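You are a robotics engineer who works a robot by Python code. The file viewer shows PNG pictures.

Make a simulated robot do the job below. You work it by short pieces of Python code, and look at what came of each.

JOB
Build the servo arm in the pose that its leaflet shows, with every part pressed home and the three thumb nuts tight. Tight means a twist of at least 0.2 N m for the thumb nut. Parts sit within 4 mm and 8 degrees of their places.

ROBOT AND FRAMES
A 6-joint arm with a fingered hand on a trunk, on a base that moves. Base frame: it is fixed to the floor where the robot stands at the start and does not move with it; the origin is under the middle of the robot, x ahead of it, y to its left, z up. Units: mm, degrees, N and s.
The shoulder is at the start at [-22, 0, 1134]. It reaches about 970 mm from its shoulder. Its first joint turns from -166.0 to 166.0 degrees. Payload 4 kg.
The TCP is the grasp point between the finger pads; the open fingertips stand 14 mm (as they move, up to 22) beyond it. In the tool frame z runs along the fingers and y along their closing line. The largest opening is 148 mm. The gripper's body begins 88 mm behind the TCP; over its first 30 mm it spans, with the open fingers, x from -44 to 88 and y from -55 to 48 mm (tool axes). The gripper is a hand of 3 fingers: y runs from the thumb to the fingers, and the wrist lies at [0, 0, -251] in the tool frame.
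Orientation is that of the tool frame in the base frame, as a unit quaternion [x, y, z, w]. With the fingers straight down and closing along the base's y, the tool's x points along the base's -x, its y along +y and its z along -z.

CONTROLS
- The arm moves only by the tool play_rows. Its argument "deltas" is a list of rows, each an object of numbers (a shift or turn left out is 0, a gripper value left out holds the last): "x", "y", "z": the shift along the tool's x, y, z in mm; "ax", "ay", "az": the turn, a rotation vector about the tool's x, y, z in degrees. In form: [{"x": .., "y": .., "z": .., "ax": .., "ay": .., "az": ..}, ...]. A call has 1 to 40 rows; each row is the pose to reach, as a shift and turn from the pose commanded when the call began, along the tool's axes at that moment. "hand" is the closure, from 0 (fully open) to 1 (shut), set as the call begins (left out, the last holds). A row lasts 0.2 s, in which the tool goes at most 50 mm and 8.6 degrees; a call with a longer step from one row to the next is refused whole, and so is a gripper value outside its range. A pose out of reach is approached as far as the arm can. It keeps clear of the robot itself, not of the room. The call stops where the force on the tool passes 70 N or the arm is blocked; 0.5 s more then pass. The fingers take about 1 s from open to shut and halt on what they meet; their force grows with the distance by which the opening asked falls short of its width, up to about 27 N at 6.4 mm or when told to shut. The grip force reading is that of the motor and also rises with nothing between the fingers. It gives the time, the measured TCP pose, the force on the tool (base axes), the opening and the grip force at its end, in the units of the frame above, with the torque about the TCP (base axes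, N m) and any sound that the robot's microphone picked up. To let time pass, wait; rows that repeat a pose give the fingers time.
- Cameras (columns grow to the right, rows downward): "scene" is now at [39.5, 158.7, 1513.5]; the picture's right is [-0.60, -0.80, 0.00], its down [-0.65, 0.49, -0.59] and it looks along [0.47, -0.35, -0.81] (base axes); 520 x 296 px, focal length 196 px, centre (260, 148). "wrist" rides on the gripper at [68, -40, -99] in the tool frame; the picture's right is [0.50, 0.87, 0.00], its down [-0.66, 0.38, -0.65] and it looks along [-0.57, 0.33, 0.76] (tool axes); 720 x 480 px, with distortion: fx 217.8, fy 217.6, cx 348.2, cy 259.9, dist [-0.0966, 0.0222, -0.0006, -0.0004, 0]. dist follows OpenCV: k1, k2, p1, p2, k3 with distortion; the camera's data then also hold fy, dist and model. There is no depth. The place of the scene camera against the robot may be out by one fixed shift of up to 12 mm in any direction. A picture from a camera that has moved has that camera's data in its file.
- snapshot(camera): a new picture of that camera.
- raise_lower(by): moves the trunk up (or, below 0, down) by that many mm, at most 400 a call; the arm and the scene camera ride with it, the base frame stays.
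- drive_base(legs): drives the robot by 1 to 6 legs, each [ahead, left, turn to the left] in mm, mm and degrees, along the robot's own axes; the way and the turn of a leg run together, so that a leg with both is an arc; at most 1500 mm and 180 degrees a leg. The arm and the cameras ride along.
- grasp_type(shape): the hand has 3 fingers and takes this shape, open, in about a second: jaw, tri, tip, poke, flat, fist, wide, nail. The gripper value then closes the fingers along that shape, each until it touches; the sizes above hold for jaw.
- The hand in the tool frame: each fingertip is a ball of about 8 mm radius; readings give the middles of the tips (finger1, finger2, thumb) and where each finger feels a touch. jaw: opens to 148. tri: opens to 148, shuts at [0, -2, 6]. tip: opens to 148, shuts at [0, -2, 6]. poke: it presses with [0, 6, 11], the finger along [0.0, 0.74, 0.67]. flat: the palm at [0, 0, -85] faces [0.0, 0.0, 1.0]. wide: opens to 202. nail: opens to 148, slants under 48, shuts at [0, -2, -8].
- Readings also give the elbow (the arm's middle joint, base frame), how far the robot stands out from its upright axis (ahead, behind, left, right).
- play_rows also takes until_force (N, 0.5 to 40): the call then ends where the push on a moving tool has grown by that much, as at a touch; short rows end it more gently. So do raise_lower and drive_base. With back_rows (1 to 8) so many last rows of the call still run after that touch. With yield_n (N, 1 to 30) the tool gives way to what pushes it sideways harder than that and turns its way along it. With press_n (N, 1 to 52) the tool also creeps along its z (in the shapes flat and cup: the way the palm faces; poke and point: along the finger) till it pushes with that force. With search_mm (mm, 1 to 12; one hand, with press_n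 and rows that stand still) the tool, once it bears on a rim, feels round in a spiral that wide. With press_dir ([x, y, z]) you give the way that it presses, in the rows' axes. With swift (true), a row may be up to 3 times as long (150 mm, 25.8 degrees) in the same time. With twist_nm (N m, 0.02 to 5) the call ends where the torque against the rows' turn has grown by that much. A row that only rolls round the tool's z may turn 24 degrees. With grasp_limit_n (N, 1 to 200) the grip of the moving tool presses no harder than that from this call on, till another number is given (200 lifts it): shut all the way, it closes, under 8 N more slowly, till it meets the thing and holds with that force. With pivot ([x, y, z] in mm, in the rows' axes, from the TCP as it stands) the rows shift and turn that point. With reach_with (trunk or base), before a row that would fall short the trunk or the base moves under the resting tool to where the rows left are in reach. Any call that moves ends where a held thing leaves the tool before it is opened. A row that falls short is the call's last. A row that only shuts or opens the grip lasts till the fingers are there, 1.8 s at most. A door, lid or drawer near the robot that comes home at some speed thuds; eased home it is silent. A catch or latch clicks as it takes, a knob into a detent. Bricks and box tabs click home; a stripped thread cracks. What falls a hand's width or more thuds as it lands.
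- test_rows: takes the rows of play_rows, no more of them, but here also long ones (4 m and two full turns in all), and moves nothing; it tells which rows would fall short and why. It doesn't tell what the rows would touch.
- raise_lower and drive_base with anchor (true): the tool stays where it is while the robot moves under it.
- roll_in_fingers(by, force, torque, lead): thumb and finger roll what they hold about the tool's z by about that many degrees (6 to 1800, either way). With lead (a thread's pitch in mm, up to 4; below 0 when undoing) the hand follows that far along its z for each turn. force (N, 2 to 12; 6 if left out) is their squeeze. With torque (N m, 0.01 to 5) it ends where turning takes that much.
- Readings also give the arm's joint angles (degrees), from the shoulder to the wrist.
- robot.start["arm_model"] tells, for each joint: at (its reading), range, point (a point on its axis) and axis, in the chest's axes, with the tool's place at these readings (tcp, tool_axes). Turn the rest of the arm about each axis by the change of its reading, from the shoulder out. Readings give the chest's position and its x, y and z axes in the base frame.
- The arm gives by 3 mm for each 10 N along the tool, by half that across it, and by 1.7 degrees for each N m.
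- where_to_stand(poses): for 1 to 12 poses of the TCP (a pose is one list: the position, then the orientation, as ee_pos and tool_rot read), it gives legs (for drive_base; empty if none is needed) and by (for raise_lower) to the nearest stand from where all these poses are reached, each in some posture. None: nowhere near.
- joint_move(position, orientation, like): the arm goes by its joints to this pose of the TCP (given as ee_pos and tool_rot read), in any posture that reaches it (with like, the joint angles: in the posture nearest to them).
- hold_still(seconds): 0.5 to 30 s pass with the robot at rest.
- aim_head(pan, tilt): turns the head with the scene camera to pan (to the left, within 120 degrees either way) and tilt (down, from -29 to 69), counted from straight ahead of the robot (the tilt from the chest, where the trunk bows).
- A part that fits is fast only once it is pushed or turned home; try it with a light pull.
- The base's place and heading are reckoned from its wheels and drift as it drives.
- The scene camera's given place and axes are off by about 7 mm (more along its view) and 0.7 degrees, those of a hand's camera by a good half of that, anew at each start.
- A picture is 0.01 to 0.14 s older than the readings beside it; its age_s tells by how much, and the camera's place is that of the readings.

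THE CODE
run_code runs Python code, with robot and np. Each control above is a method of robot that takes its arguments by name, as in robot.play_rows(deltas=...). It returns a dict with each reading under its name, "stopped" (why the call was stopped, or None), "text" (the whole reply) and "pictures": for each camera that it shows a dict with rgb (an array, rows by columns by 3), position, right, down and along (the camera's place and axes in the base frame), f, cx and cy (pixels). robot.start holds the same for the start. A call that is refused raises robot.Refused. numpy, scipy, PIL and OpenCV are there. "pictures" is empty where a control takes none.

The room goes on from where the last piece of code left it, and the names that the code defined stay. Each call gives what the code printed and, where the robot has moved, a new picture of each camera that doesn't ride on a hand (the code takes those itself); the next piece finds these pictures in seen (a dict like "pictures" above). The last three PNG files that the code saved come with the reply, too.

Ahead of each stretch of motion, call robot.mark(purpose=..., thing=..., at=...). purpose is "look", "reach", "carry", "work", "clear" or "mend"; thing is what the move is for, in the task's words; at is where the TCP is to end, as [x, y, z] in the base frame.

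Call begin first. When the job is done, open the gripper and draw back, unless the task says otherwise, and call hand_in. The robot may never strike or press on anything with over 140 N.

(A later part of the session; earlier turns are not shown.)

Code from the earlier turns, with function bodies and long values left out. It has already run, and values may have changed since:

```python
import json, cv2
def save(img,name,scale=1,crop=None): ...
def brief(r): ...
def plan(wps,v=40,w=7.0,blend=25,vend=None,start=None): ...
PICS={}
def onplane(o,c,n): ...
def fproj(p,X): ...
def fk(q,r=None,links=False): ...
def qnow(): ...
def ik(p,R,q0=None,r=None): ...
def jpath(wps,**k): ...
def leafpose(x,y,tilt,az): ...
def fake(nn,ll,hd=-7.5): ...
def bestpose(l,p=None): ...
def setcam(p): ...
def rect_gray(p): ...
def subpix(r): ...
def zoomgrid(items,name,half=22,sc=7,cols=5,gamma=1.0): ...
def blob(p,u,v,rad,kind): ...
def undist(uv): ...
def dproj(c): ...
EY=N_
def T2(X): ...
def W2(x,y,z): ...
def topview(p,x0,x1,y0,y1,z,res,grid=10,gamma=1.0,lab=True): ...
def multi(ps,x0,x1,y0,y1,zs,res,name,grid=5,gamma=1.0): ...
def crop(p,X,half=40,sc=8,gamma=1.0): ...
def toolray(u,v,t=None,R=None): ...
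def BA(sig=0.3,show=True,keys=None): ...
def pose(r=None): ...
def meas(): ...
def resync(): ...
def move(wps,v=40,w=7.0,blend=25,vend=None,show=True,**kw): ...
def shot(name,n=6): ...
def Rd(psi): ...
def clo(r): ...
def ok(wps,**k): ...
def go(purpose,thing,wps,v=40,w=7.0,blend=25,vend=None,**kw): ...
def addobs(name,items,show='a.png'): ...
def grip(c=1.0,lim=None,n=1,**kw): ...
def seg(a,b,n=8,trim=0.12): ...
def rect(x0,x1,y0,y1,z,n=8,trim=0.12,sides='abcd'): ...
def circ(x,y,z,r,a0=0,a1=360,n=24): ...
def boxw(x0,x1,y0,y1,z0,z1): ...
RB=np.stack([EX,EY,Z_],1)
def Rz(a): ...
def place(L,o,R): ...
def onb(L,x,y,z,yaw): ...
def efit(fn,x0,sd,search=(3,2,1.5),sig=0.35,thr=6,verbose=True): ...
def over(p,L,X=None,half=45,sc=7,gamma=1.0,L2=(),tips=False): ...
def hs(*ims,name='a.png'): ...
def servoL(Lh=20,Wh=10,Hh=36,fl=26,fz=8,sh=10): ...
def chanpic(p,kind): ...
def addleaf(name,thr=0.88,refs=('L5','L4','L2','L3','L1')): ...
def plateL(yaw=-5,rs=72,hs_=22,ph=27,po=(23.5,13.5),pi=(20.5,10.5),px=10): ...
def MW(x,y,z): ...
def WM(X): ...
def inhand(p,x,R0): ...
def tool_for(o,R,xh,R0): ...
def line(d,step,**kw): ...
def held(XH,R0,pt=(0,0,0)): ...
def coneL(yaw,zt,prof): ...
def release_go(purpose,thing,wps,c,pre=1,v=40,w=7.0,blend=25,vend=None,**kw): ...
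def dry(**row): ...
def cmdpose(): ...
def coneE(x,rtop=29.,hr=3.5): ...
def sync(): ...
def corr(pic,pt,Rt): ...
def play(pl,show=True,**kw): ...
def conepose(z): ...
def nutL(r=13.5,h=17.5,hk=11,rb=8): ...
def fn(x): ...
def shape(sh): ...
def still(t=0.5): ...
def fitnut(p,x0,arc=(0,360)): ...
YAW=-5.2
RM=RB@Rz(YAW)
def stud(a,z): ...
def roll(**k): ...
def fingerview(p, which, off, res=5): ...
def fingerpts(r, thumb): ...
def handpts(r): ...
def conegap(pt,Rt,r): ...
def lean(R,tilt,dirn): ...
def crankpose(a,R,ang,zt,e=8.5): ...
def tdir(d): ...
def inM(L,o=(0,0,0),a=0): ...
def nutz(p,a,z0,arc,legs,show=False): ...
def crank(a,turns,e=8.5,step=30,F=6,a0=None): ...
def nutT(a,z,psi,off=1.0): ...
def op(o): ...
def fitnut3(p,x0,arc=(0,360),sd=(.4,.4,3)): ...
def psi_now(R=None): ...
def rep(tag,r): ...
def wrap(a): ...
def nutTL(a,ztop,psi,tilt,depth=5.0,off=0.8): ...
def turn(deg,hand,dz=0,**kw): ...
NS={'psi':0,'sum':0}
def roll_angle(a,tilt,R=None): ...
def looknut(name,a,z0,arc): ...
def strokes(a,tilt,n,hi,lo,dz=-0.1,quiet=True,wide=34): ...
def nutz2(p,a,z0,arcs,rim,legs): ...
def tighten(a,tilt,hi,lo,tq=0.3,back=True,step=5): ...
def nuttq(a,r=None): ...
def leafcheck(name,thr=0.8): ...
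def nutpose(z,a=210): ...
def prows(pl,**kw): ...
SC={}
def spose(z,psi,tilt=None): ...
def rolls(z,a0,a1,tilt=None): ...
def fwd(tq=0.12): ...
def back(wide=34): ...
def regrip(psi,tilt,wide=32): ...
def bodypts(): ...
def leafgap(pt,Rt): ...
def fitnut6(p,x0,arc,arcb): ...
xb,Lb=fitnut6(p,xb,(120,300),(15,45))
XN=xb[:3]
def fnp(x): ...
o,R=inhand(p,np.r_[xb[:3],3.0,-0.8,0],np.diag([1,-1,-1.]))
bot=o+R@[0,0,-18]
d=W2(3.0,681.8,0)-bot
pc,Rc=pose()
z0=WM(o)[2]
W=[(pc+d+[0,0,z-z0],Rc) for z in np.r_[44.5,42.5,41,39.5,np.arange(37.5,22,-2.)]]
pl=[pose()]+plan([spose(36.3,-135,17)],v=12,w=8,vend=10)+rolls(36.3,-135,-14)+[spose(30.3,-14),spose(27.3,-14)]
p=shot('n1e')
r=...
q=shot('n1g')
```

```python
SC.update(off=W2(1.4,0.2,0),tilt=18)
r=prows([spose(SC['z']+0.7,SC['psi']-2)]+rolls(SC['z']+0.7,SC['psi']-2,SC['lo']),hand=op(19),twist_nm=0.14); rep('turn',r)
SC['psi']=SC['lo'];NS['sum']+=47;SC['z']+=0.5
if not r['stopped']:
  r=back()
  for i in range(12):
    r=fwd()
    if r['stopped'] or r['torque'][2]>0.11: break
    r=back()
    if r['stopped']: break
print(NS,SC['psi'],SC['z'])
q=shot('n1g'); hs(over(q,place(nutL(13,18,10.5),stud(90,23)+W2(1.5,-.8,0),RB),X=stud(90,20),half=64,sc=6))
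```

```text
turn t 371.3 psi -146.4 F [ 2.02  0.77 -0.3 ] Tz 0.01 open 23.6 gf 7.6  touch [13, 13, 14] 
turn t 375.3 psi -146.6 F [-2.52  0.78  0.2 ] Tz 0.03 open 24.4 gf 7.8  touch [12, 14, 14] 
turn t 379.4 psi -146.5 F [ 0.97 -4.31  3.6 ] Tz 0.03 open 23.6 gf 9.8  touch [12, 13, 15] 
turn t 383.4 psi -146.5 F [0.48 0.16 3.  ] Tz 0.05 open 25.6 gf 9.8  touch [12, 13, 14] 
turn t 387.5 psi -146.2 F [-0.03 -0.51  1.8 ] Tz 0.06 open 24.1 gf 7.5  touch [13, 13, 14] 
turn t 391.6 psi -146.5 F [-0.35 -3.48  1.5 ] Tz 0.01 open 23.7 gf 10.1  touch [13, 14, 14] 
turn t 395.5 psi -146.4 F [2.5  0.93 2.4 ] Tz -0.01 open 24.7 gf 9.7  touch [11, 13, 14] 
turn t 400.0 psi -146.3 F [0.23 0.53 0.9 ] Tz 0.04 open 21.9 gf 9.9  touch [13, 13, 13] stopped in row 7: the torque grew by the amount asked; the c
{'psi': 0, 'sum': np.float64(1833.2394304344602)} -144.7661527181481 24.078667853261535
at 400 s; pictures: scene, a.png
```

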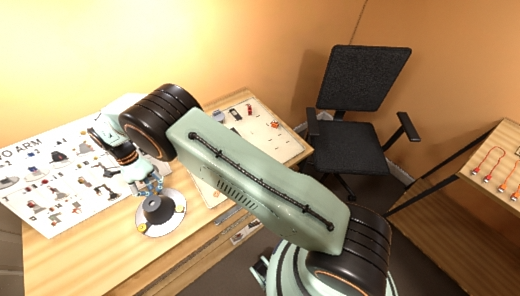

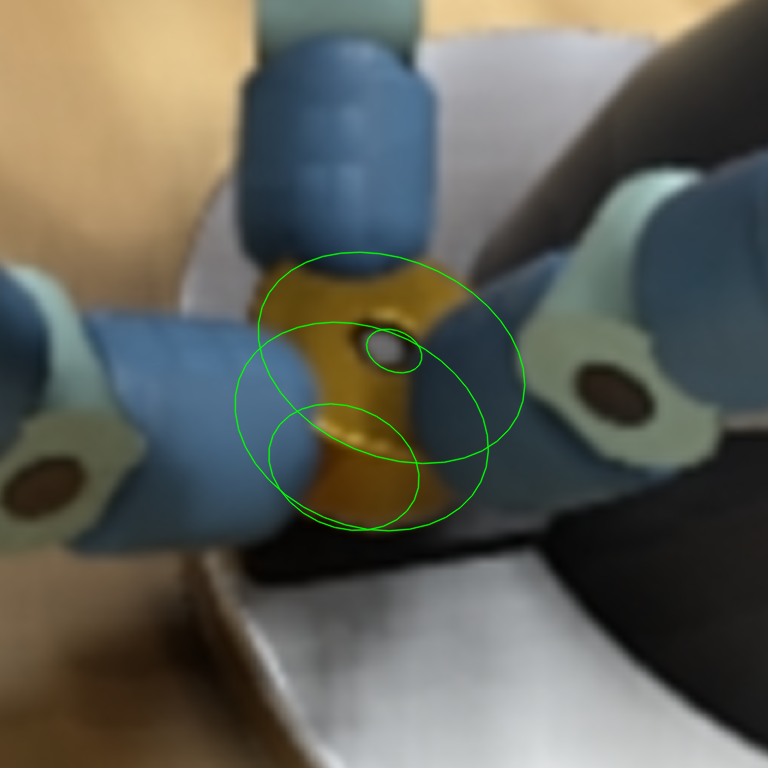

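```python
SC.update(off=W2(1.4,-0.3,0),tilt=8,z=23.0)
print([(round(conegap(*nutTL(90,23,ps,8,depth=5.5,off=0.5),r_),1),round(leafgap(*nutTL(90,23,ps,8,depth=5.5,off=0.5)))) for ps,r_ in((-131,23.5),(-174,19.5),(-174,23.5))])
r=regrip(-131,8); rep('back',r)
for i in range(5):
    r=tighten(90,8,-131,-174,tq=0.32,back=i>0,step=6); print(nuttq(90))
    if r['stopped'] or nuttq(90)>0.29: break
q=shot('n1h'); hs(over(q,[],X=stud(90,20),half=64,sc=6))
```

```text
[(np.float64(-1.8), 17), (np.float64(-0.4), 12), (np.float64(-1.9), 12)]
back t 402.0 psi -131.1 F [-1.24  0.24  0.4 ] Tz 0.0 open 30.8 gf 0.0  touch [14, 13, 12] 
tighten t 405.2 psi -173.9 F [ 2.28 -2.02  0.5 ] Tz 0.2 open 26.7 gf 25.1  touch [13, 13, 13] 
0.19746640758368056
tighten t 408.7 psi -173.8 F [-1.56  1.91 -0.6 ] Tz 0.22 open 21.6 gf 25.0  touch [11, 14, 12] 
0.22115225313646866
tighten t 413.8 psi -168.0 F [-0.22 -0.63 -0.4 ] Tz 0.23 open 24.8 gf 24.8  touch [15, 12, 12] stopped in row 10: the torque grew by the amount asked; the 
0.22974675011262488
at 414 s; pictures: scene, a.png
```

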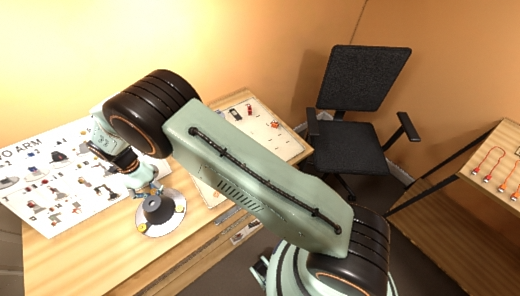

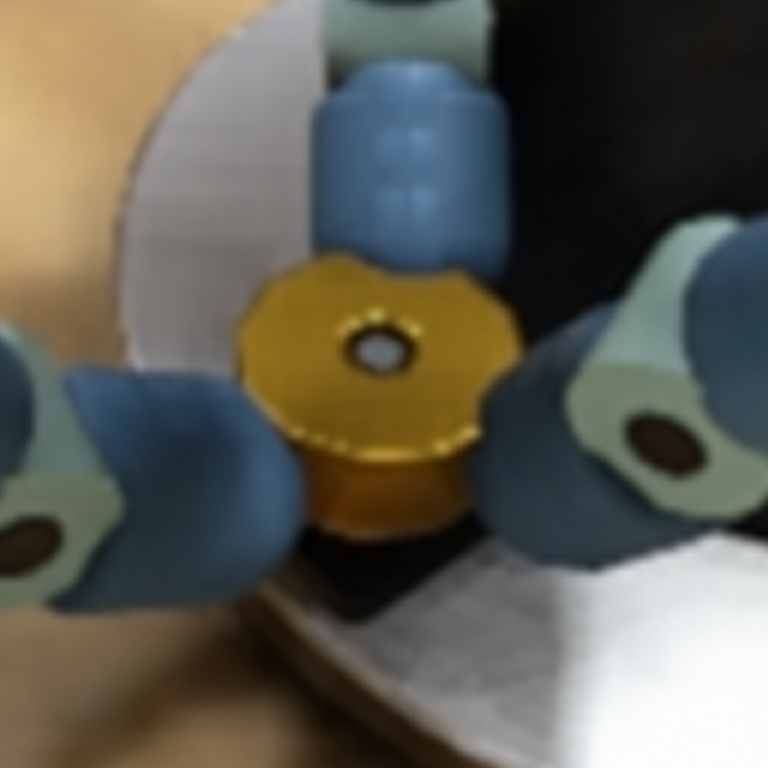

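```python
r=prows([(pose()[0],pose()[1]@Rz(a)) for a in (2,4,6,7.5)],twist_nm=0.11); rep('more',r); print(nuttq(90))
q=shot('n1i'); hs(over(PICS['n1h'],[],X=stud(90,20),half=64,sc=6),over(q,[],X=stud(90,20),half=64,sc=6))
```

```text
more t 415.1 psi -173.1 F [-0.41 -2.98 13.2 ] Tz 0.11 open 21.9 gf 25.1  touch [16, 9, 10] stopped in row 4: the torque grew by the amount asked; the c
0.10822811874068883
at 415 s; pictures: scene, a.png
```

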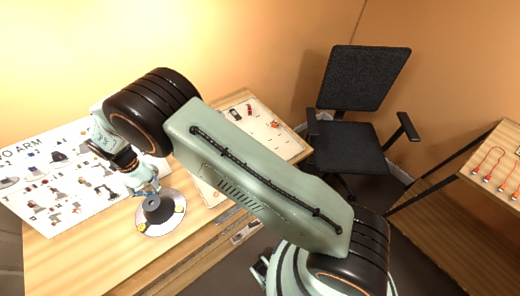

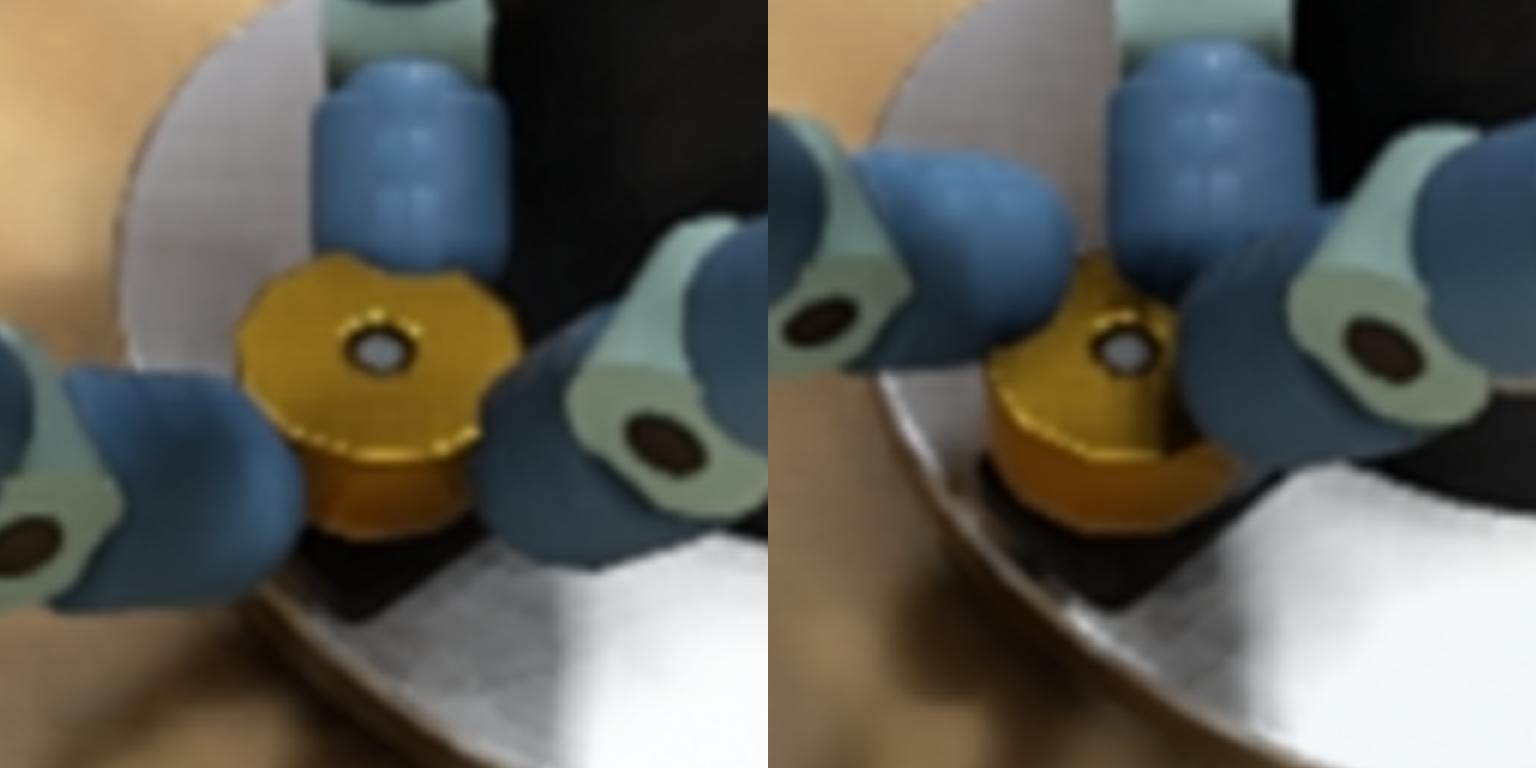

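```python
c=T2(stud(90,0))+[1.5,-1,0]
ims=[]
for k in ('n1g','n1h','n1i'):
    q=PICS[k]; u=efit(lambda x:[(q,onb([circ(0,0,0,3.3,0,360,16)],x[0],x[1],833.3,0))],c[:2],[2,2],verbose=False); print(u)
    im=topview(q,u[0]-18,u[0]+18,u[1]-18,u[1]+18,833.3,14,0,0.7)
    for a in range(0,360,10):
        d=np.array([np.cos(np.radians(a)),-np.sin(np.radians(a))]); cv2.line(im,tuple((252+d*14*14.5).astype(int).tolist()),tuple((252+d*14*(17 if a%30==0 else 15.5)).astype(int).tolist()),(255,0,255),1)
    ims.append(im)
hs(*ims)
```

```text
[  3.62 680.91]
[  3.14 681.67]
[  4.51 681.54]
at 415 s; pictures: a.png
```

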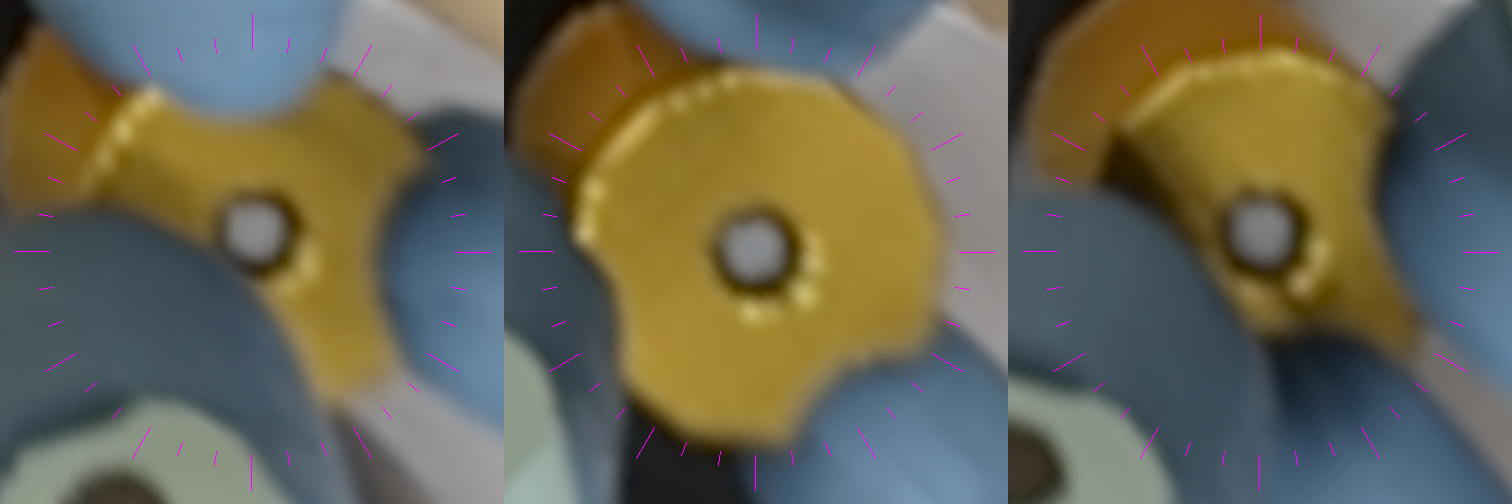

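```python
robot.mark(purpose='mend',thing='thumb nut',at=list(stud(90,22)))
SC.update(off=W2(1.6,-0.6,0),tilt=2,z=22.3)
print([round(conegap(*nutTL(90,22.3,ps,2,depth=5.5,off=0.5),r_),1) for ps,r_ in((-138,23.5),(-171,19.5))])
p_,R_=pose()
r=prows([(p_+[0,0,1],R_)]*2+plan([spose(SC['z'],-138,2)],v=10,w=8,vend=6),hand=op(33)); rep('back',r)
r=tighten(90,2,-138,-171,tq=0.3,back=False,step=4); print(nuttq(90))
q=shot('n1j'); u=efit(lambda x:[(q,onb([circ(0,0,0,3.3,0,360,16)],x[0],x[1],833.3,0))],c[:2],[2,2],verbose=False); print(u)
hs(topview(q,u[0]-18,u[0]+18,u[1]-18,u[1]+18,833.3,14,0,0.7),over(q,[],X=stud(90,20),half=64,sc=4))
```

```text
[np.float64(-1.1), np.float64(-1.1)]
back t 417.1 psi -138.2 F [-3.08  4.23  0.9 ] Tz -0.18 open 32.3 gf 0.1  touch [] 
tighten t 420.9 psi -163.8 F [0.46 0.36 1.2 ] Tz 0.35 open 18.5 gf 24.7  touch [14, 12, 12] stopped in row 10: the torque grew by the amount asked; the 
0.3500516051684441
[  3.19 683.93]
at 421 s; pictures: scene, a.png
```

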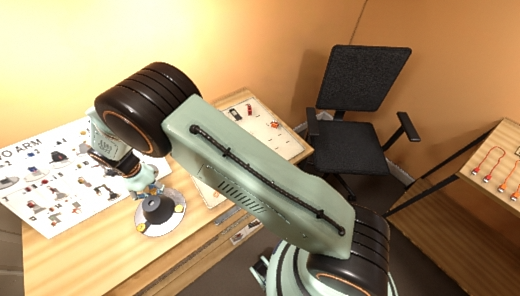

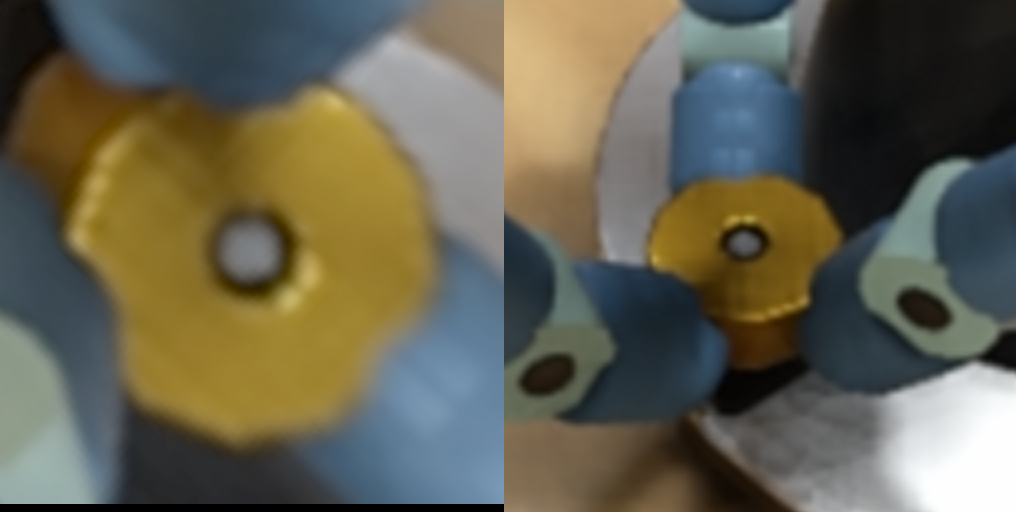

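```python
ks=['tray1','blue0','cone0','n2a','n1a','plate0']
X=W2(382,862,845)
ims=[over(PICS[k],[],X=X,half=h,sc=250/h,gamma=0.9) for k,h in zip(ks,(42,46,36,56,90,30))]
save(np.vstack([np.hstack(ims[:3]),np.hstack(ims[3:])]),'a.png')
save(np.vstack([np.hstack([topview(PICS[k],340,430,815,905,z,4,10) for k in ('tray1','blue0','n2a','n1a')]) for z in (845,863)]),'b.png')
```

```text
at 421 s; pictures: a.png, b.png
```

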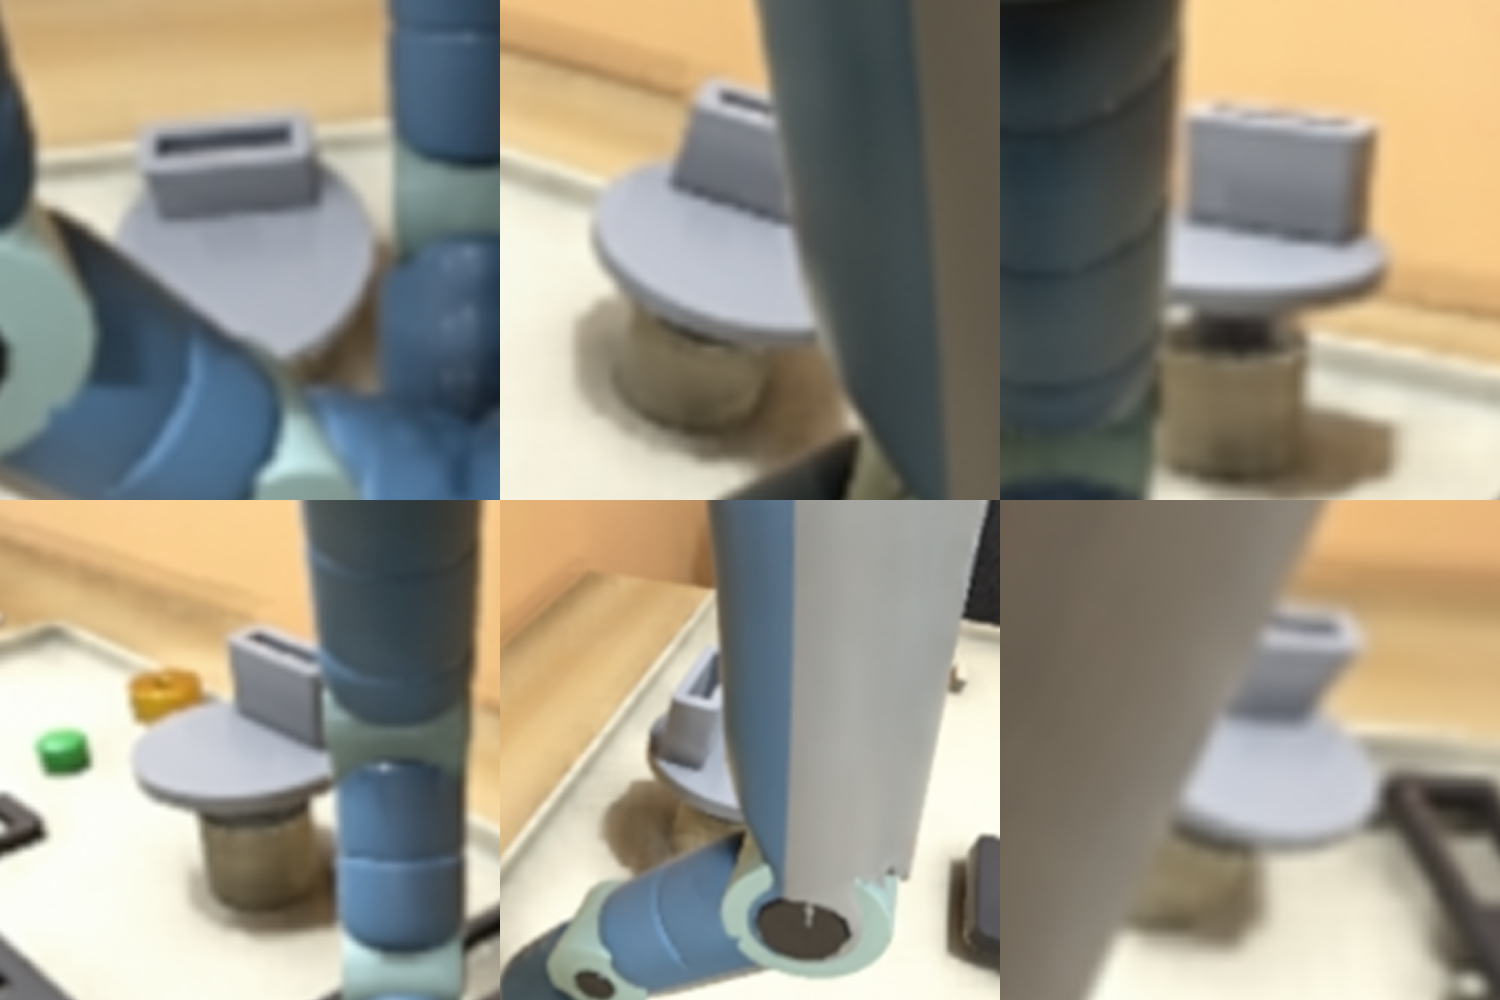

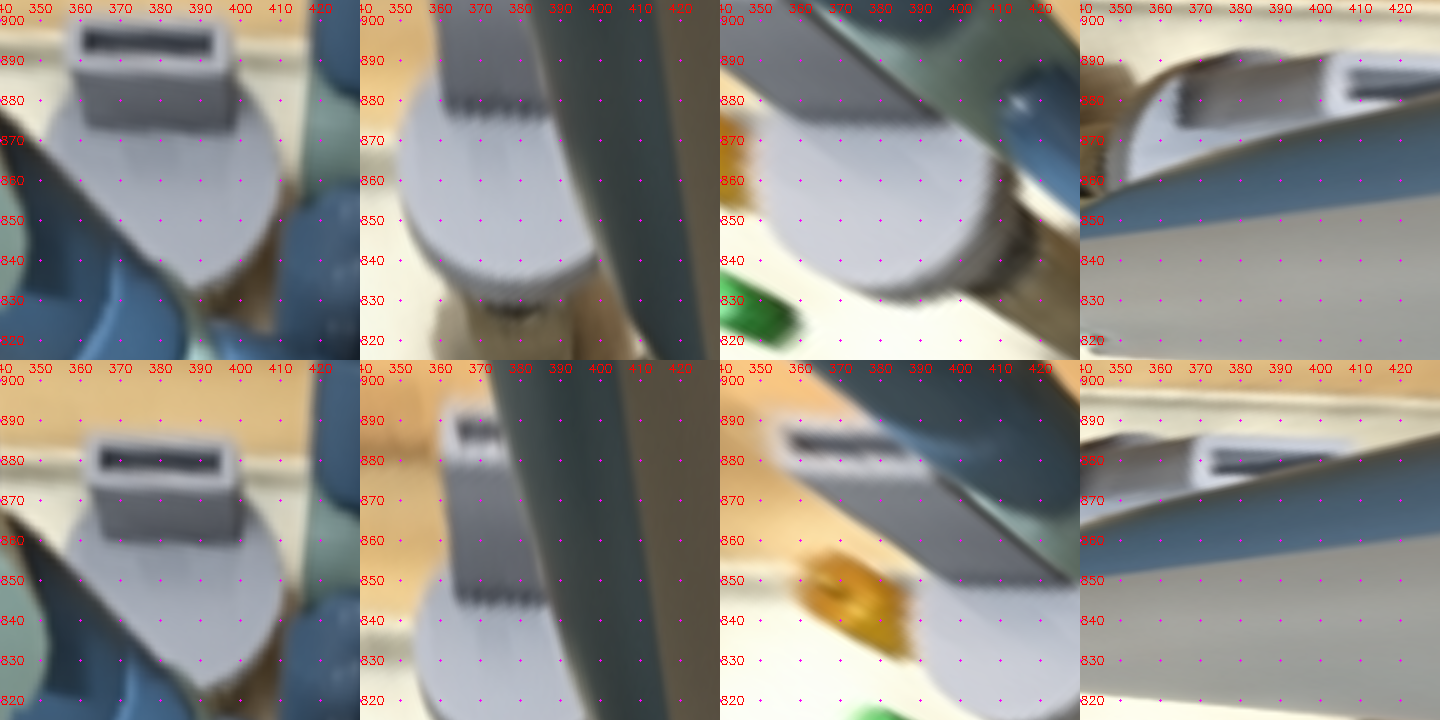

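```python
def ttL(): return [circ(0,0,0,29,n=48),circ(0,0,-5,29,n=48),circ(0,0,-42,8,n=24)]+boxw(-19,19,11.5,24.5,0,20)+rect(-15.5,15.5,14.75,21.25,20,2,0)
p_,R_=pose(); Ct=W2(381.5,860.5,846.5); Rg=Rd(-31.5)
W=[(p_+W2(0,4,30),Rd(-158)),(p_+W2(5,0,88),Rd(-140)),(W2(225,715,930),Rd(-85)),(Ct+W2(-5,-12,75),Rg),(Ct+[0,0,34],Rg)]
print(min(leafgap(*w_) for w_ in plan(W) if T2(w_[0])[0]<200))
robot.mark(purpose='clear',thing='thumb nut',at=list(W[1][0]))
pl=plan(W,blend=20,vend=8); k=next(i for i,w_ in enumerate(pl) if w_[0][2]>p_[2]+75); print(k,len(pl),ok(W))
r=play([(p_+[0,0,0.5],R_)]*2+pl[:k+1],hand=op(34),grasp_limit_n=12,show=False)
robot.mark(purpose='reach',thing='turntable',at=list(W[-1][0]))
r=play(pl[k+1:],hand=op(72))
p=shot('tt0')
hs(over(p,onb(ttL(),381.5,860.5,846.5,-1.5),half=90,sc=5,tips=True))
```

```text
25.62677674449101
3 22 True
t 427.2 bench [380.96 859.61 879.7 ] off [-0.54 -0.89 -0.8 ] [-0.31  0.06 -0.09] F [ 0.13  0.52 -0.9 ] T [-0.01  0.04  0.03] open 71.3 gf 0.0
    fingertips: [[38.1, 21.9, 6.3], [-37.5, 21.5, 5.6], [-0.2, -43.5, 6.0]]
    joint angles: [7.3, 60.5, 0.0, 47.6, 1.0, 65.3, -66.2]
at 427 s; pictures: scene, a.png
```

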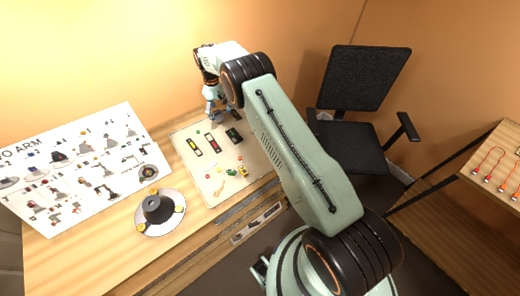

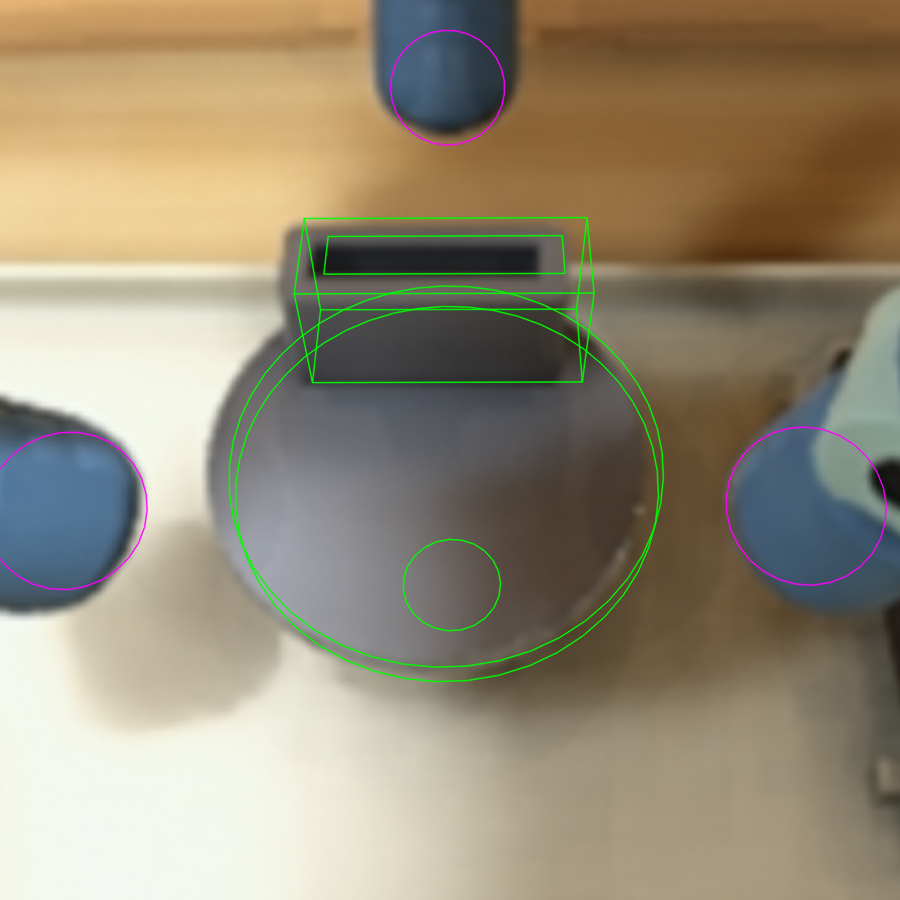

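```python
tt0=PICS['tt0'];n2a=PICS['n2a']
def ttE(x,which):
    R_,th,bh,y0,y1,sw=x
    slot=rect(-sw,sw,y0,y1,bh,8,0.15)
    return {'tt0':[circ(0,0,0,R_,150,215,14)]+slot,
            'tray1':[circ(0,0,0,R_,-50,20,14)]+slot,
            'blue0':[circ(0,0,0,R_,130,175,10),circ(0,0,-th,R_,200,310,20)],
            'cone0':[circ(0,0,-th,R_,260,360,20),circ(0,0,0,R_,260,360,20)],
            'n2a':[circ(0,0,0,R_,150,215,14),circ(0,0,-th,R_,245,350,20),circ(0,0,0,R_,260,350,16)]}[which]
ks=['tt0','tray1','blue0','cone0','n2a']
def fn(x): return [(PICS[k],[l+x[10+3*i:13+3*i] for l in onb(ttE(x[4:10],k),*x[:4])]) for i,k in enumerate(ks)]
x=efit(fn,[379.5,860,846.3,-1.5,29,5,20,14.7,21,15]+[0]*15,[2,2,2,2,1,.7,1.5,1.5,1.5,1]+[.45]*15,search=(3,2,1.5))
xt=x
ims=[over(q,L,X=W2(*x[:3]),half=h,sc=250/h,gamma=0.9) for (q,L),h in zip(fn(x),(70,42,46,36,56))]
save(np.vstack([np.hstack(ims[:3]),np.hstack(ims[3:]+[ims[0]*0])]),'a.png')
```

```text
fit [379.44 862.25 845.62  -0.65  30.06   4.34  19.72  13.95  19.07  14.99   0.07   0.32  -0.4   -0.53  -0.65  -0.33   0.59   0.19   1.    -0.24   0.35  -0.56   0.22  -0.22
   0.26] +- [0.26 0.41 0.34 0.41 0.11 0.11 0.77 0.64 0.67 0.11 0.33 0.25 0.35 0.34 0.26 0.39 0.4  0.29 0.31 0.44 0.35 0.3  0.34 0.4  0.3 ] n 199 / 212 rms px 0.2
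at 427 s; pictures: a.png
```

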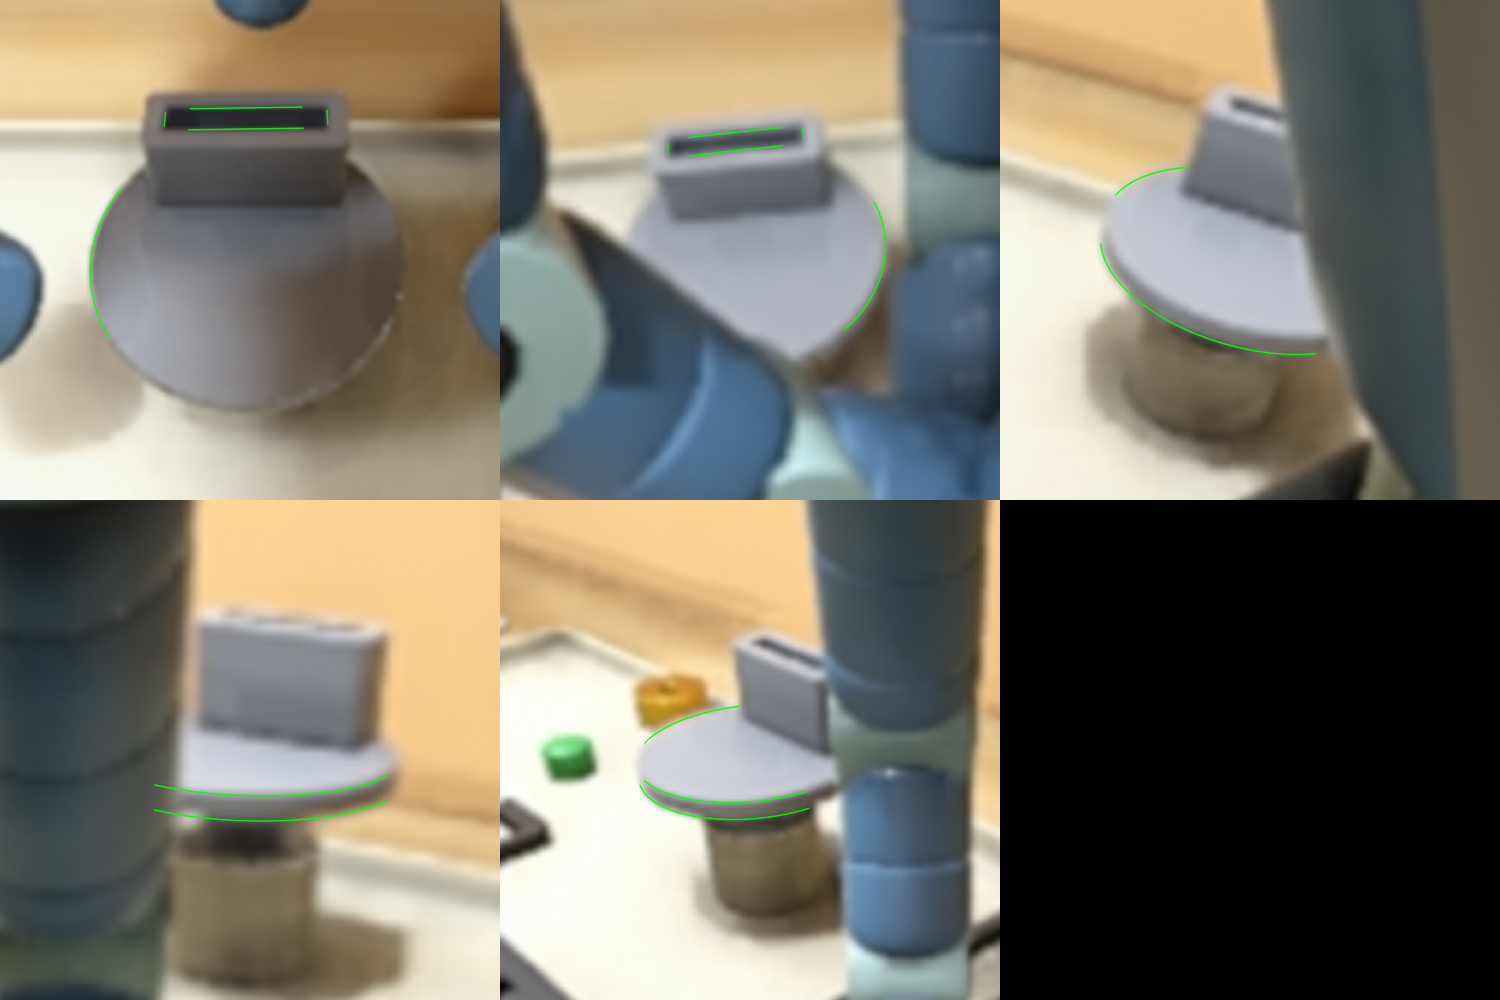

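```python
c=W2(xt[0],xt[1],843.4)+xt[10:13]; Rg=Rd(-30.7)
pt,Rt=corr(tt0,c+[0,0,5.7],Rg)
r=go('reach','turntable',[(pt,Rt)],v=14,vend=4)
r=grip(1.0,lim=14)
if r['grip_force']<10: r=grip(1.0,n=2)
p=shot('tt1')
R_tt=Rz(60)@np.diag([1,-1,-1.]); print(p['R']@R_tt@[0,1,0],EY)
def ttfit(p,x0):
    def fn(x):
        o,R=inhand(p,x,R_tt)
        return [(p,place([circ(0,0,-0.3,30.06,135,185,14),circ(0,0,-0.3,30.06,-5,45,14),circ(0,0,-4.3,30.06,240,300,16)]+rect(-15,15,13.95,19.07,19.72,8,0.15),o,R))]
    x=efit(fn,x0,[2,2,1,3,3,3],search=(3,2,1.5)); return x,fn(x)[0][1]
xa,La=ttfit(tt0,np.r_[tt0['R'].T@(W2(*xt[:3])+xt[10:13]-tt0['tcp']),0,0,-0.8])
XT,L=ttfit(p,[0,0,3.5,0,0,0])
hs(over(tt0,La,half=90,sc=4),over(p,L,half=90,sc=4,tips=True))
```

```text
t 428.3 bench [378.9  861.32 849.2 ] off [-0.27 -1.65 -0.28] [-0.03  0.18 -0.04] F [ 0.2  -0.78 -0.3 ] T [-0.02 -0.   -0.01] open 71.3 gf 0.0
    fingertips: [[38.1, 21.9, 6.3], [-37.5, 21.5, 5.6], [-0.2, -43.5, 6.0]]
    joint angles: [7.1, 63.0, 0.0, 47.6, 1.2, 62.1, -67.1]
t 429.6 bench [378.9  861.04 849.06] off [-0.26 -1.92 -0.41] [-0.08  0.19 -0.04] F [ 0.7  -0.71 -0.2 ] T [-0.    0.03  0.01] open 53.6 gf 13.4
    mean force: [-0.49, 0.02, 0.1]
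    fingertips: [[30.2, 16.5, 6.1], [-31.4, 19.3, 5.7], [0.2, -33.8, 6.3]]
    touch: [[25.7, 16.0, 5.9], [-26.7, 15.4, 6.0], [0.2, -28.2, 5.5]]
    joint angles: [7.1, 63.0, 0.0, 47.7, 1.2, 62.1, -67.1]
[-0.99  0.14 -0.  ] [ 0.99 -0.13  0.  ]
fit [-1.82  4.26 35.08  2.68  2.07 -0.81] +- [0.12 0.1  0.34 0.6  0.46 2.87] n 38 / 76 rms px 0.26
fit [-1.49  1.14  3.37 -0.58 -2.12  3.  ] +- [0.16 0.11 0.25 0.47 0.97 1.02] n 25 / 76 rms px 0.28
at 430 s; pictures: scene, a.png
```

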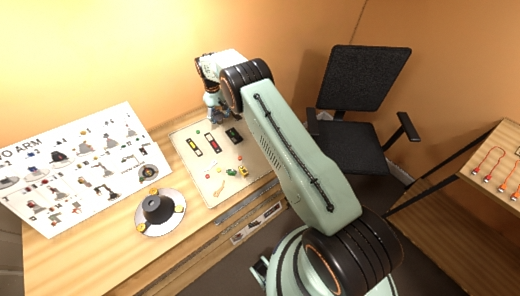

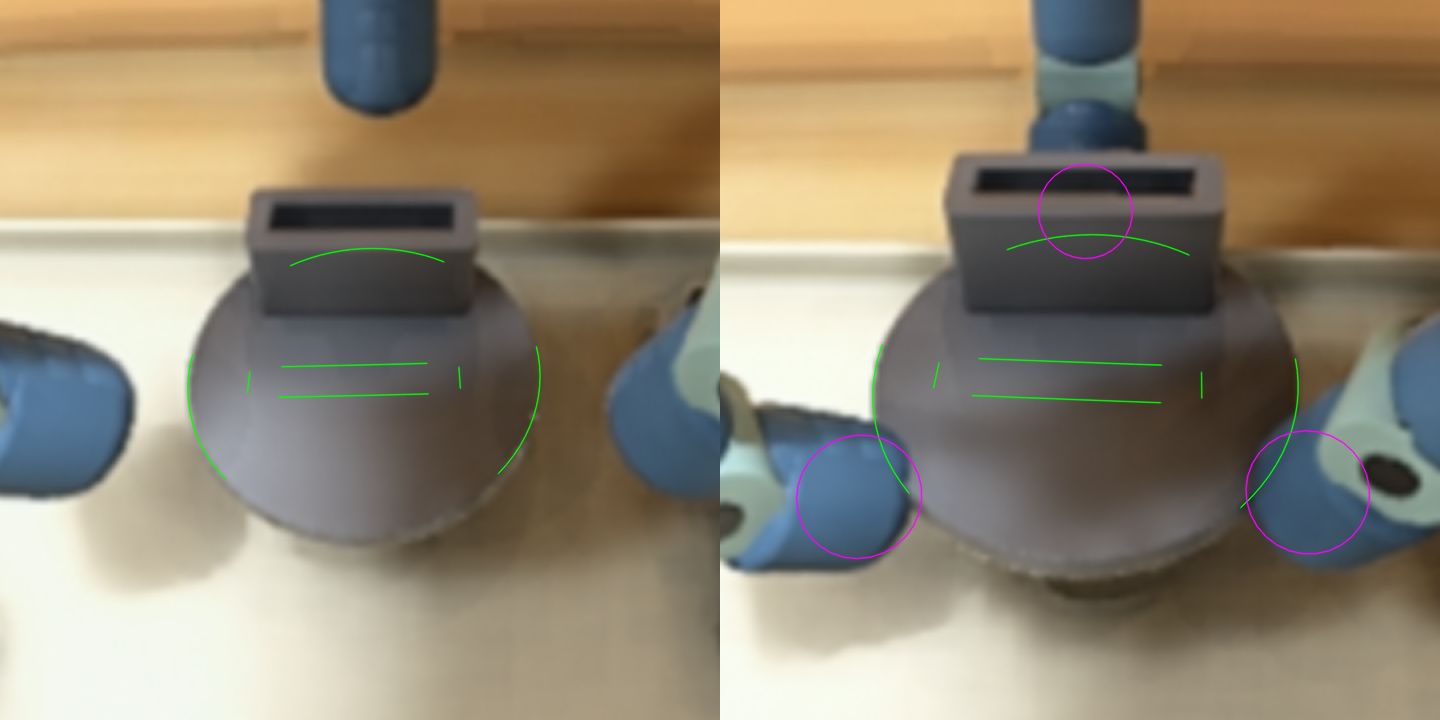

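```python
R_tt=Rd(-30).T@RB
xa,La=ttfit(tt0,np.r_[tt0['R'].T@(W2(*xt[:3])+xt[10:13]-tt0['tcp']),0,0,-0.8])
XT,L=ttfit(p,[-1,1,3.5,0,0,0])
p_,R_=sync()
Pt,Rp=tool_for(MW(0,0,74.6+42+9),RM@Rz(-0.7),np.r_[XT[:3],0,0,XT[5]],R_tt)
W=[(p_+[0,0,40],R_),(p_+W2(-10,-15,95),R_),(W2(170,660,965),Rp),(Pt+[0,0,14],Rp),(Pt,Rp)]
print(min(leafgap(*w_) for w_ in plan(W) if T2(w_[0])[0]<200))
pl=[(p_+[0,0,z],R_) for z in (4,12,24)]+plan(W[1:],start=(p_+[0,0,24],R_),blend=22,vend=6)
assert ok(W); robot.mark(purpose='carry',thing='turntable',at=list(Pt)); r=play(pl)
p=shot('tt2'); XT,L=ttfit(p,XT)
save(p['rgb'][::-1,::-1],'b.png',2)
hs(over(p,L,half=190,sc=3,L2=inM([circ(0,0,0,86.2,n=90),circ(0,0,74.6,28.85,n=40),circ(0,0,74.6,8.6)])+[l for a in(90,210,330) for l in place([circ(0,0,0,13),circ(0,0,0,3.1)],stud(a,23),RB)],X=MW(0,0,70)))
```

```text
fit [-1.64  3.92 35.37 -0.63 -0.28 -0.93] +- [0.11 0.1  0.16 0.42 0.44 0.71] n 74 / 76 rms px 0.17
fit [-0.87  0.91  2.86  1.48 -0.22  2.37] +- [0.15 0.11 0.17 0.37 0.48 0.72] n 73 / 76 rms px 0.26
101.97107618676745
t 433.8 bench [ -5.88 608.84 938.24] off [-1.41 -0.48 -0.42] [-0.15  0.06  0.15] F [ 0.28 -0.57  0.  ] T [-0.    0.02  0.03] open 53.7 gf 14.2
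    fingertips: [[29.1, 16.0, 5.2], [-31.4, 17.8, 6.3], [0.2, -33.8, 6.3]]
    touch: [[23.7, 14.9, 6.0], [-27.6, 14.0, 6.7], [-0.9, -29.2, 6.3]]
    joint angles: [-35.4, 31.3, 0.0, 98.6, -5.7, 44.5, -17.5]
fit [-1.27  0.83  2.43  1.24  0.6   2.86] +- [0.13 0.1  0.16 0.33 0.39 0.61] n 74 / 76 rms px 0.23
at 434 s; pictures: scene, b.png, a.png
```

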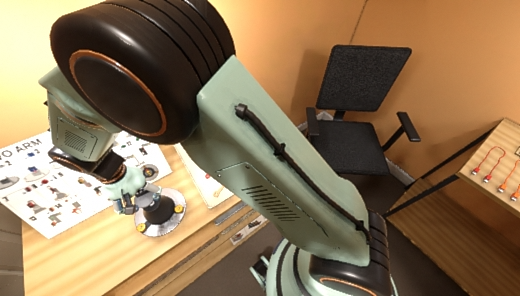

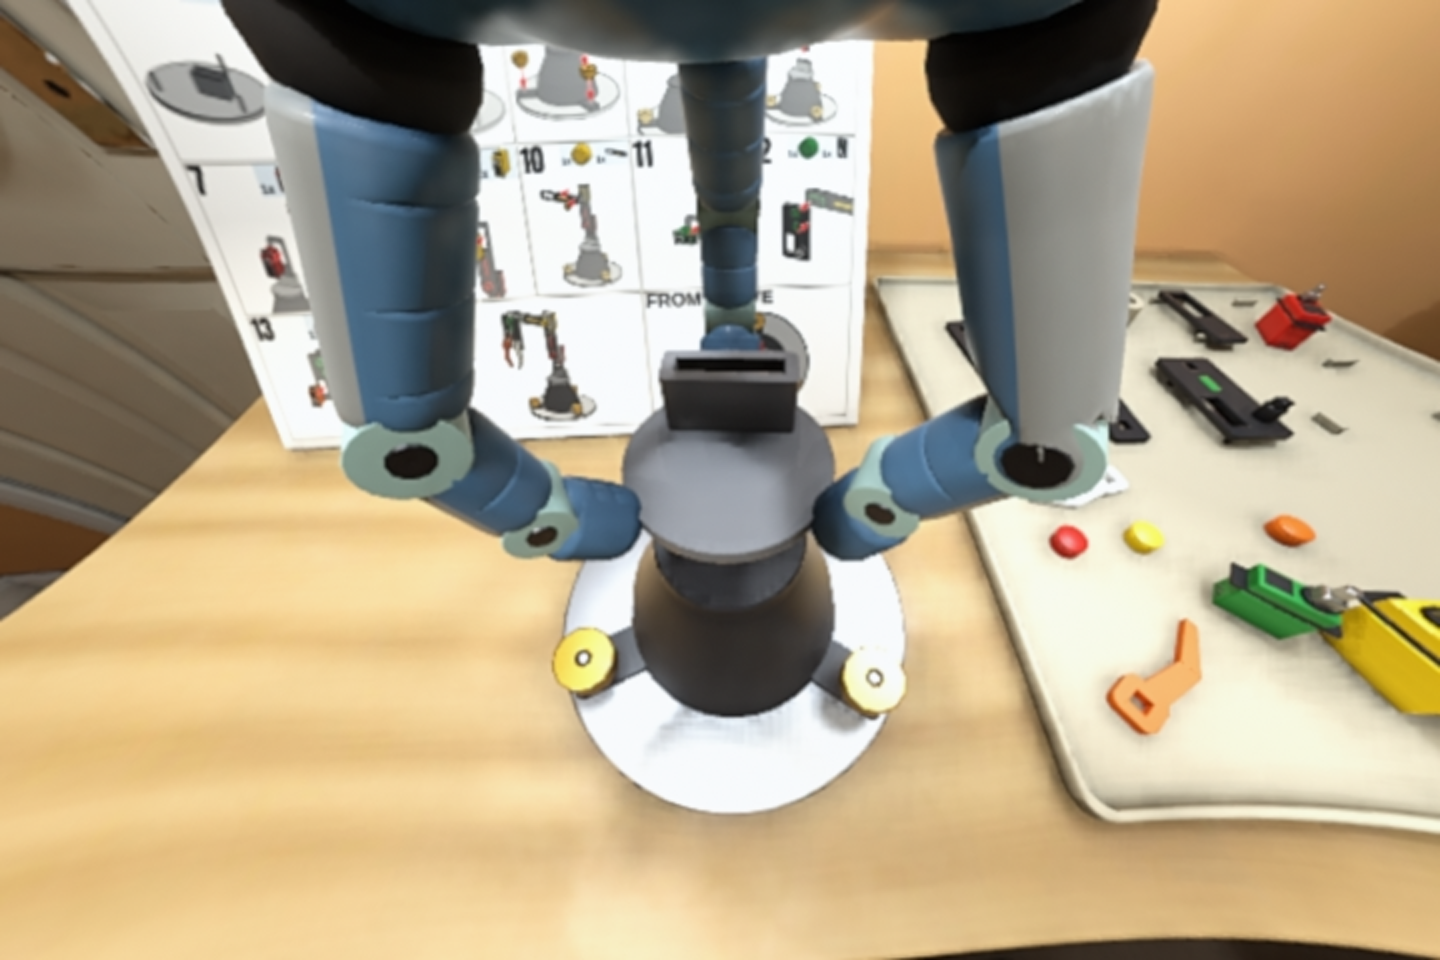

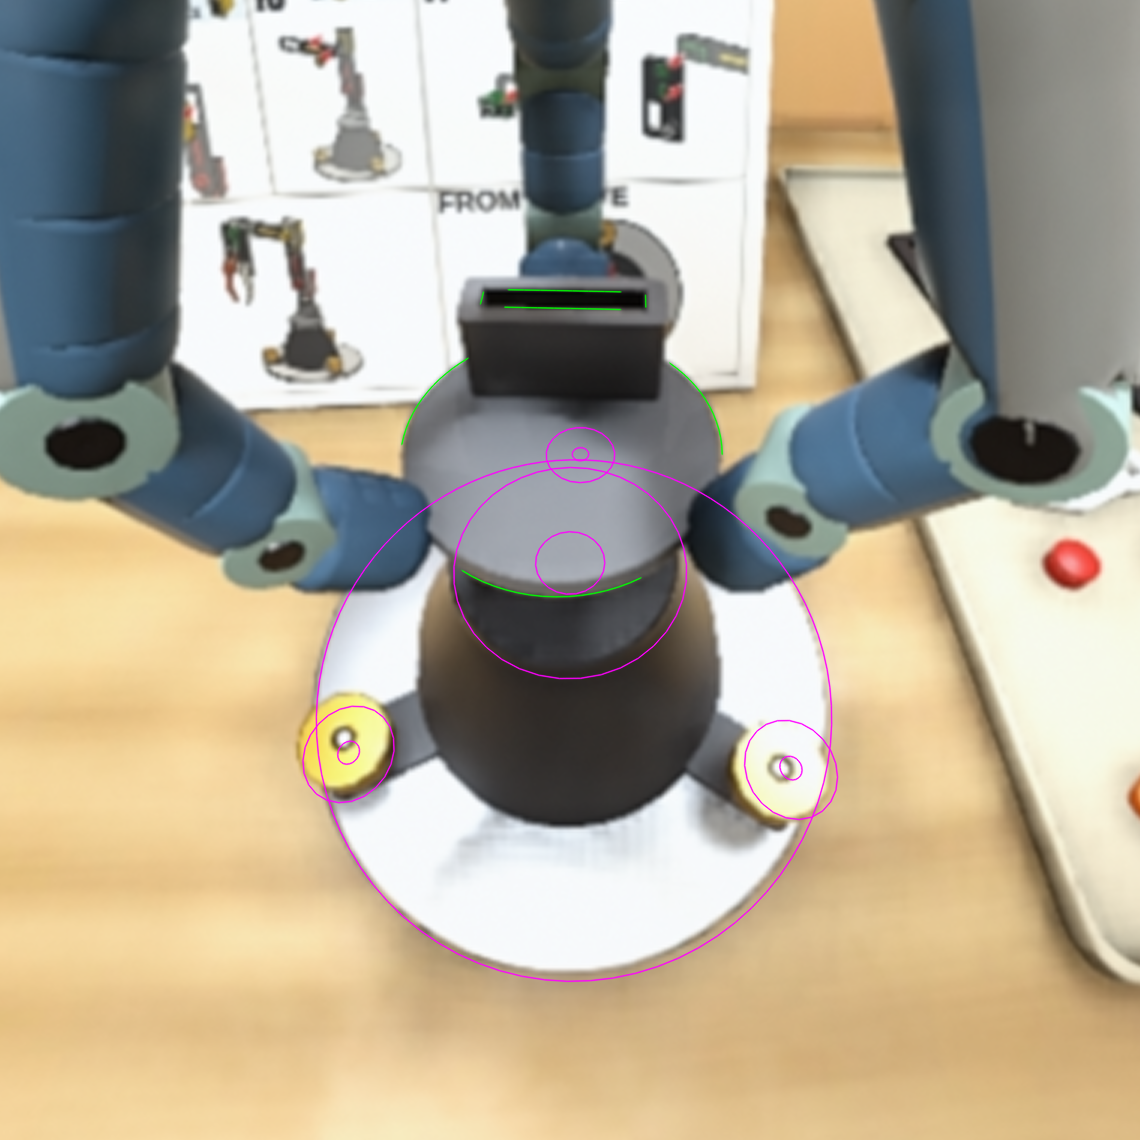

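```python
tt2=p; leafcheck('tt2')
def baseE(a0,a1,nuts=(210,330),top=None,rim=86.0):
    L=[circ(0,0,0,rim,a0,a1,30)]
    for a in nuts:
        x,y=72*np.cos(np.radians(a)),72*np.sin(np.radians(a)); L+=[circ(x,y,23,3.3,0,360,14)]
    if top: L+=[circ(0,0,74.4,28.85,*top,20)]
    return L
def fn(x): return [(tt2,onb(baseE(228,312,top=(225,315))+[circ(0,0,0,86,165,195,10),circ(0,0,0,86,-15,15,10),circ(0,0,0,51,235,305,20)],x[0],x[1],810.2+x[3],x[2]))]
x=efit(fn,[-6,612.5,-7,0],[2,2,2,.4],search=(3,2,1.5))
hs(over(tt2,fn(x)[0][1],half=110,sc=5,X=MW(0,0,30)))
xb_=x
```

```text
tt2 57 [ 0.11 -0.61]
tt2 57 world appears shifted by [ 0.32  0.64 -0.95] [ 0.03 -0.02  0.14]
fit [ -6.33 612.78  -7.53  -0.47] +- [0.08 0.04 0.11 0.19] n 103 / 118 rms px 0.32
at 434 s; pictures: a.png
```

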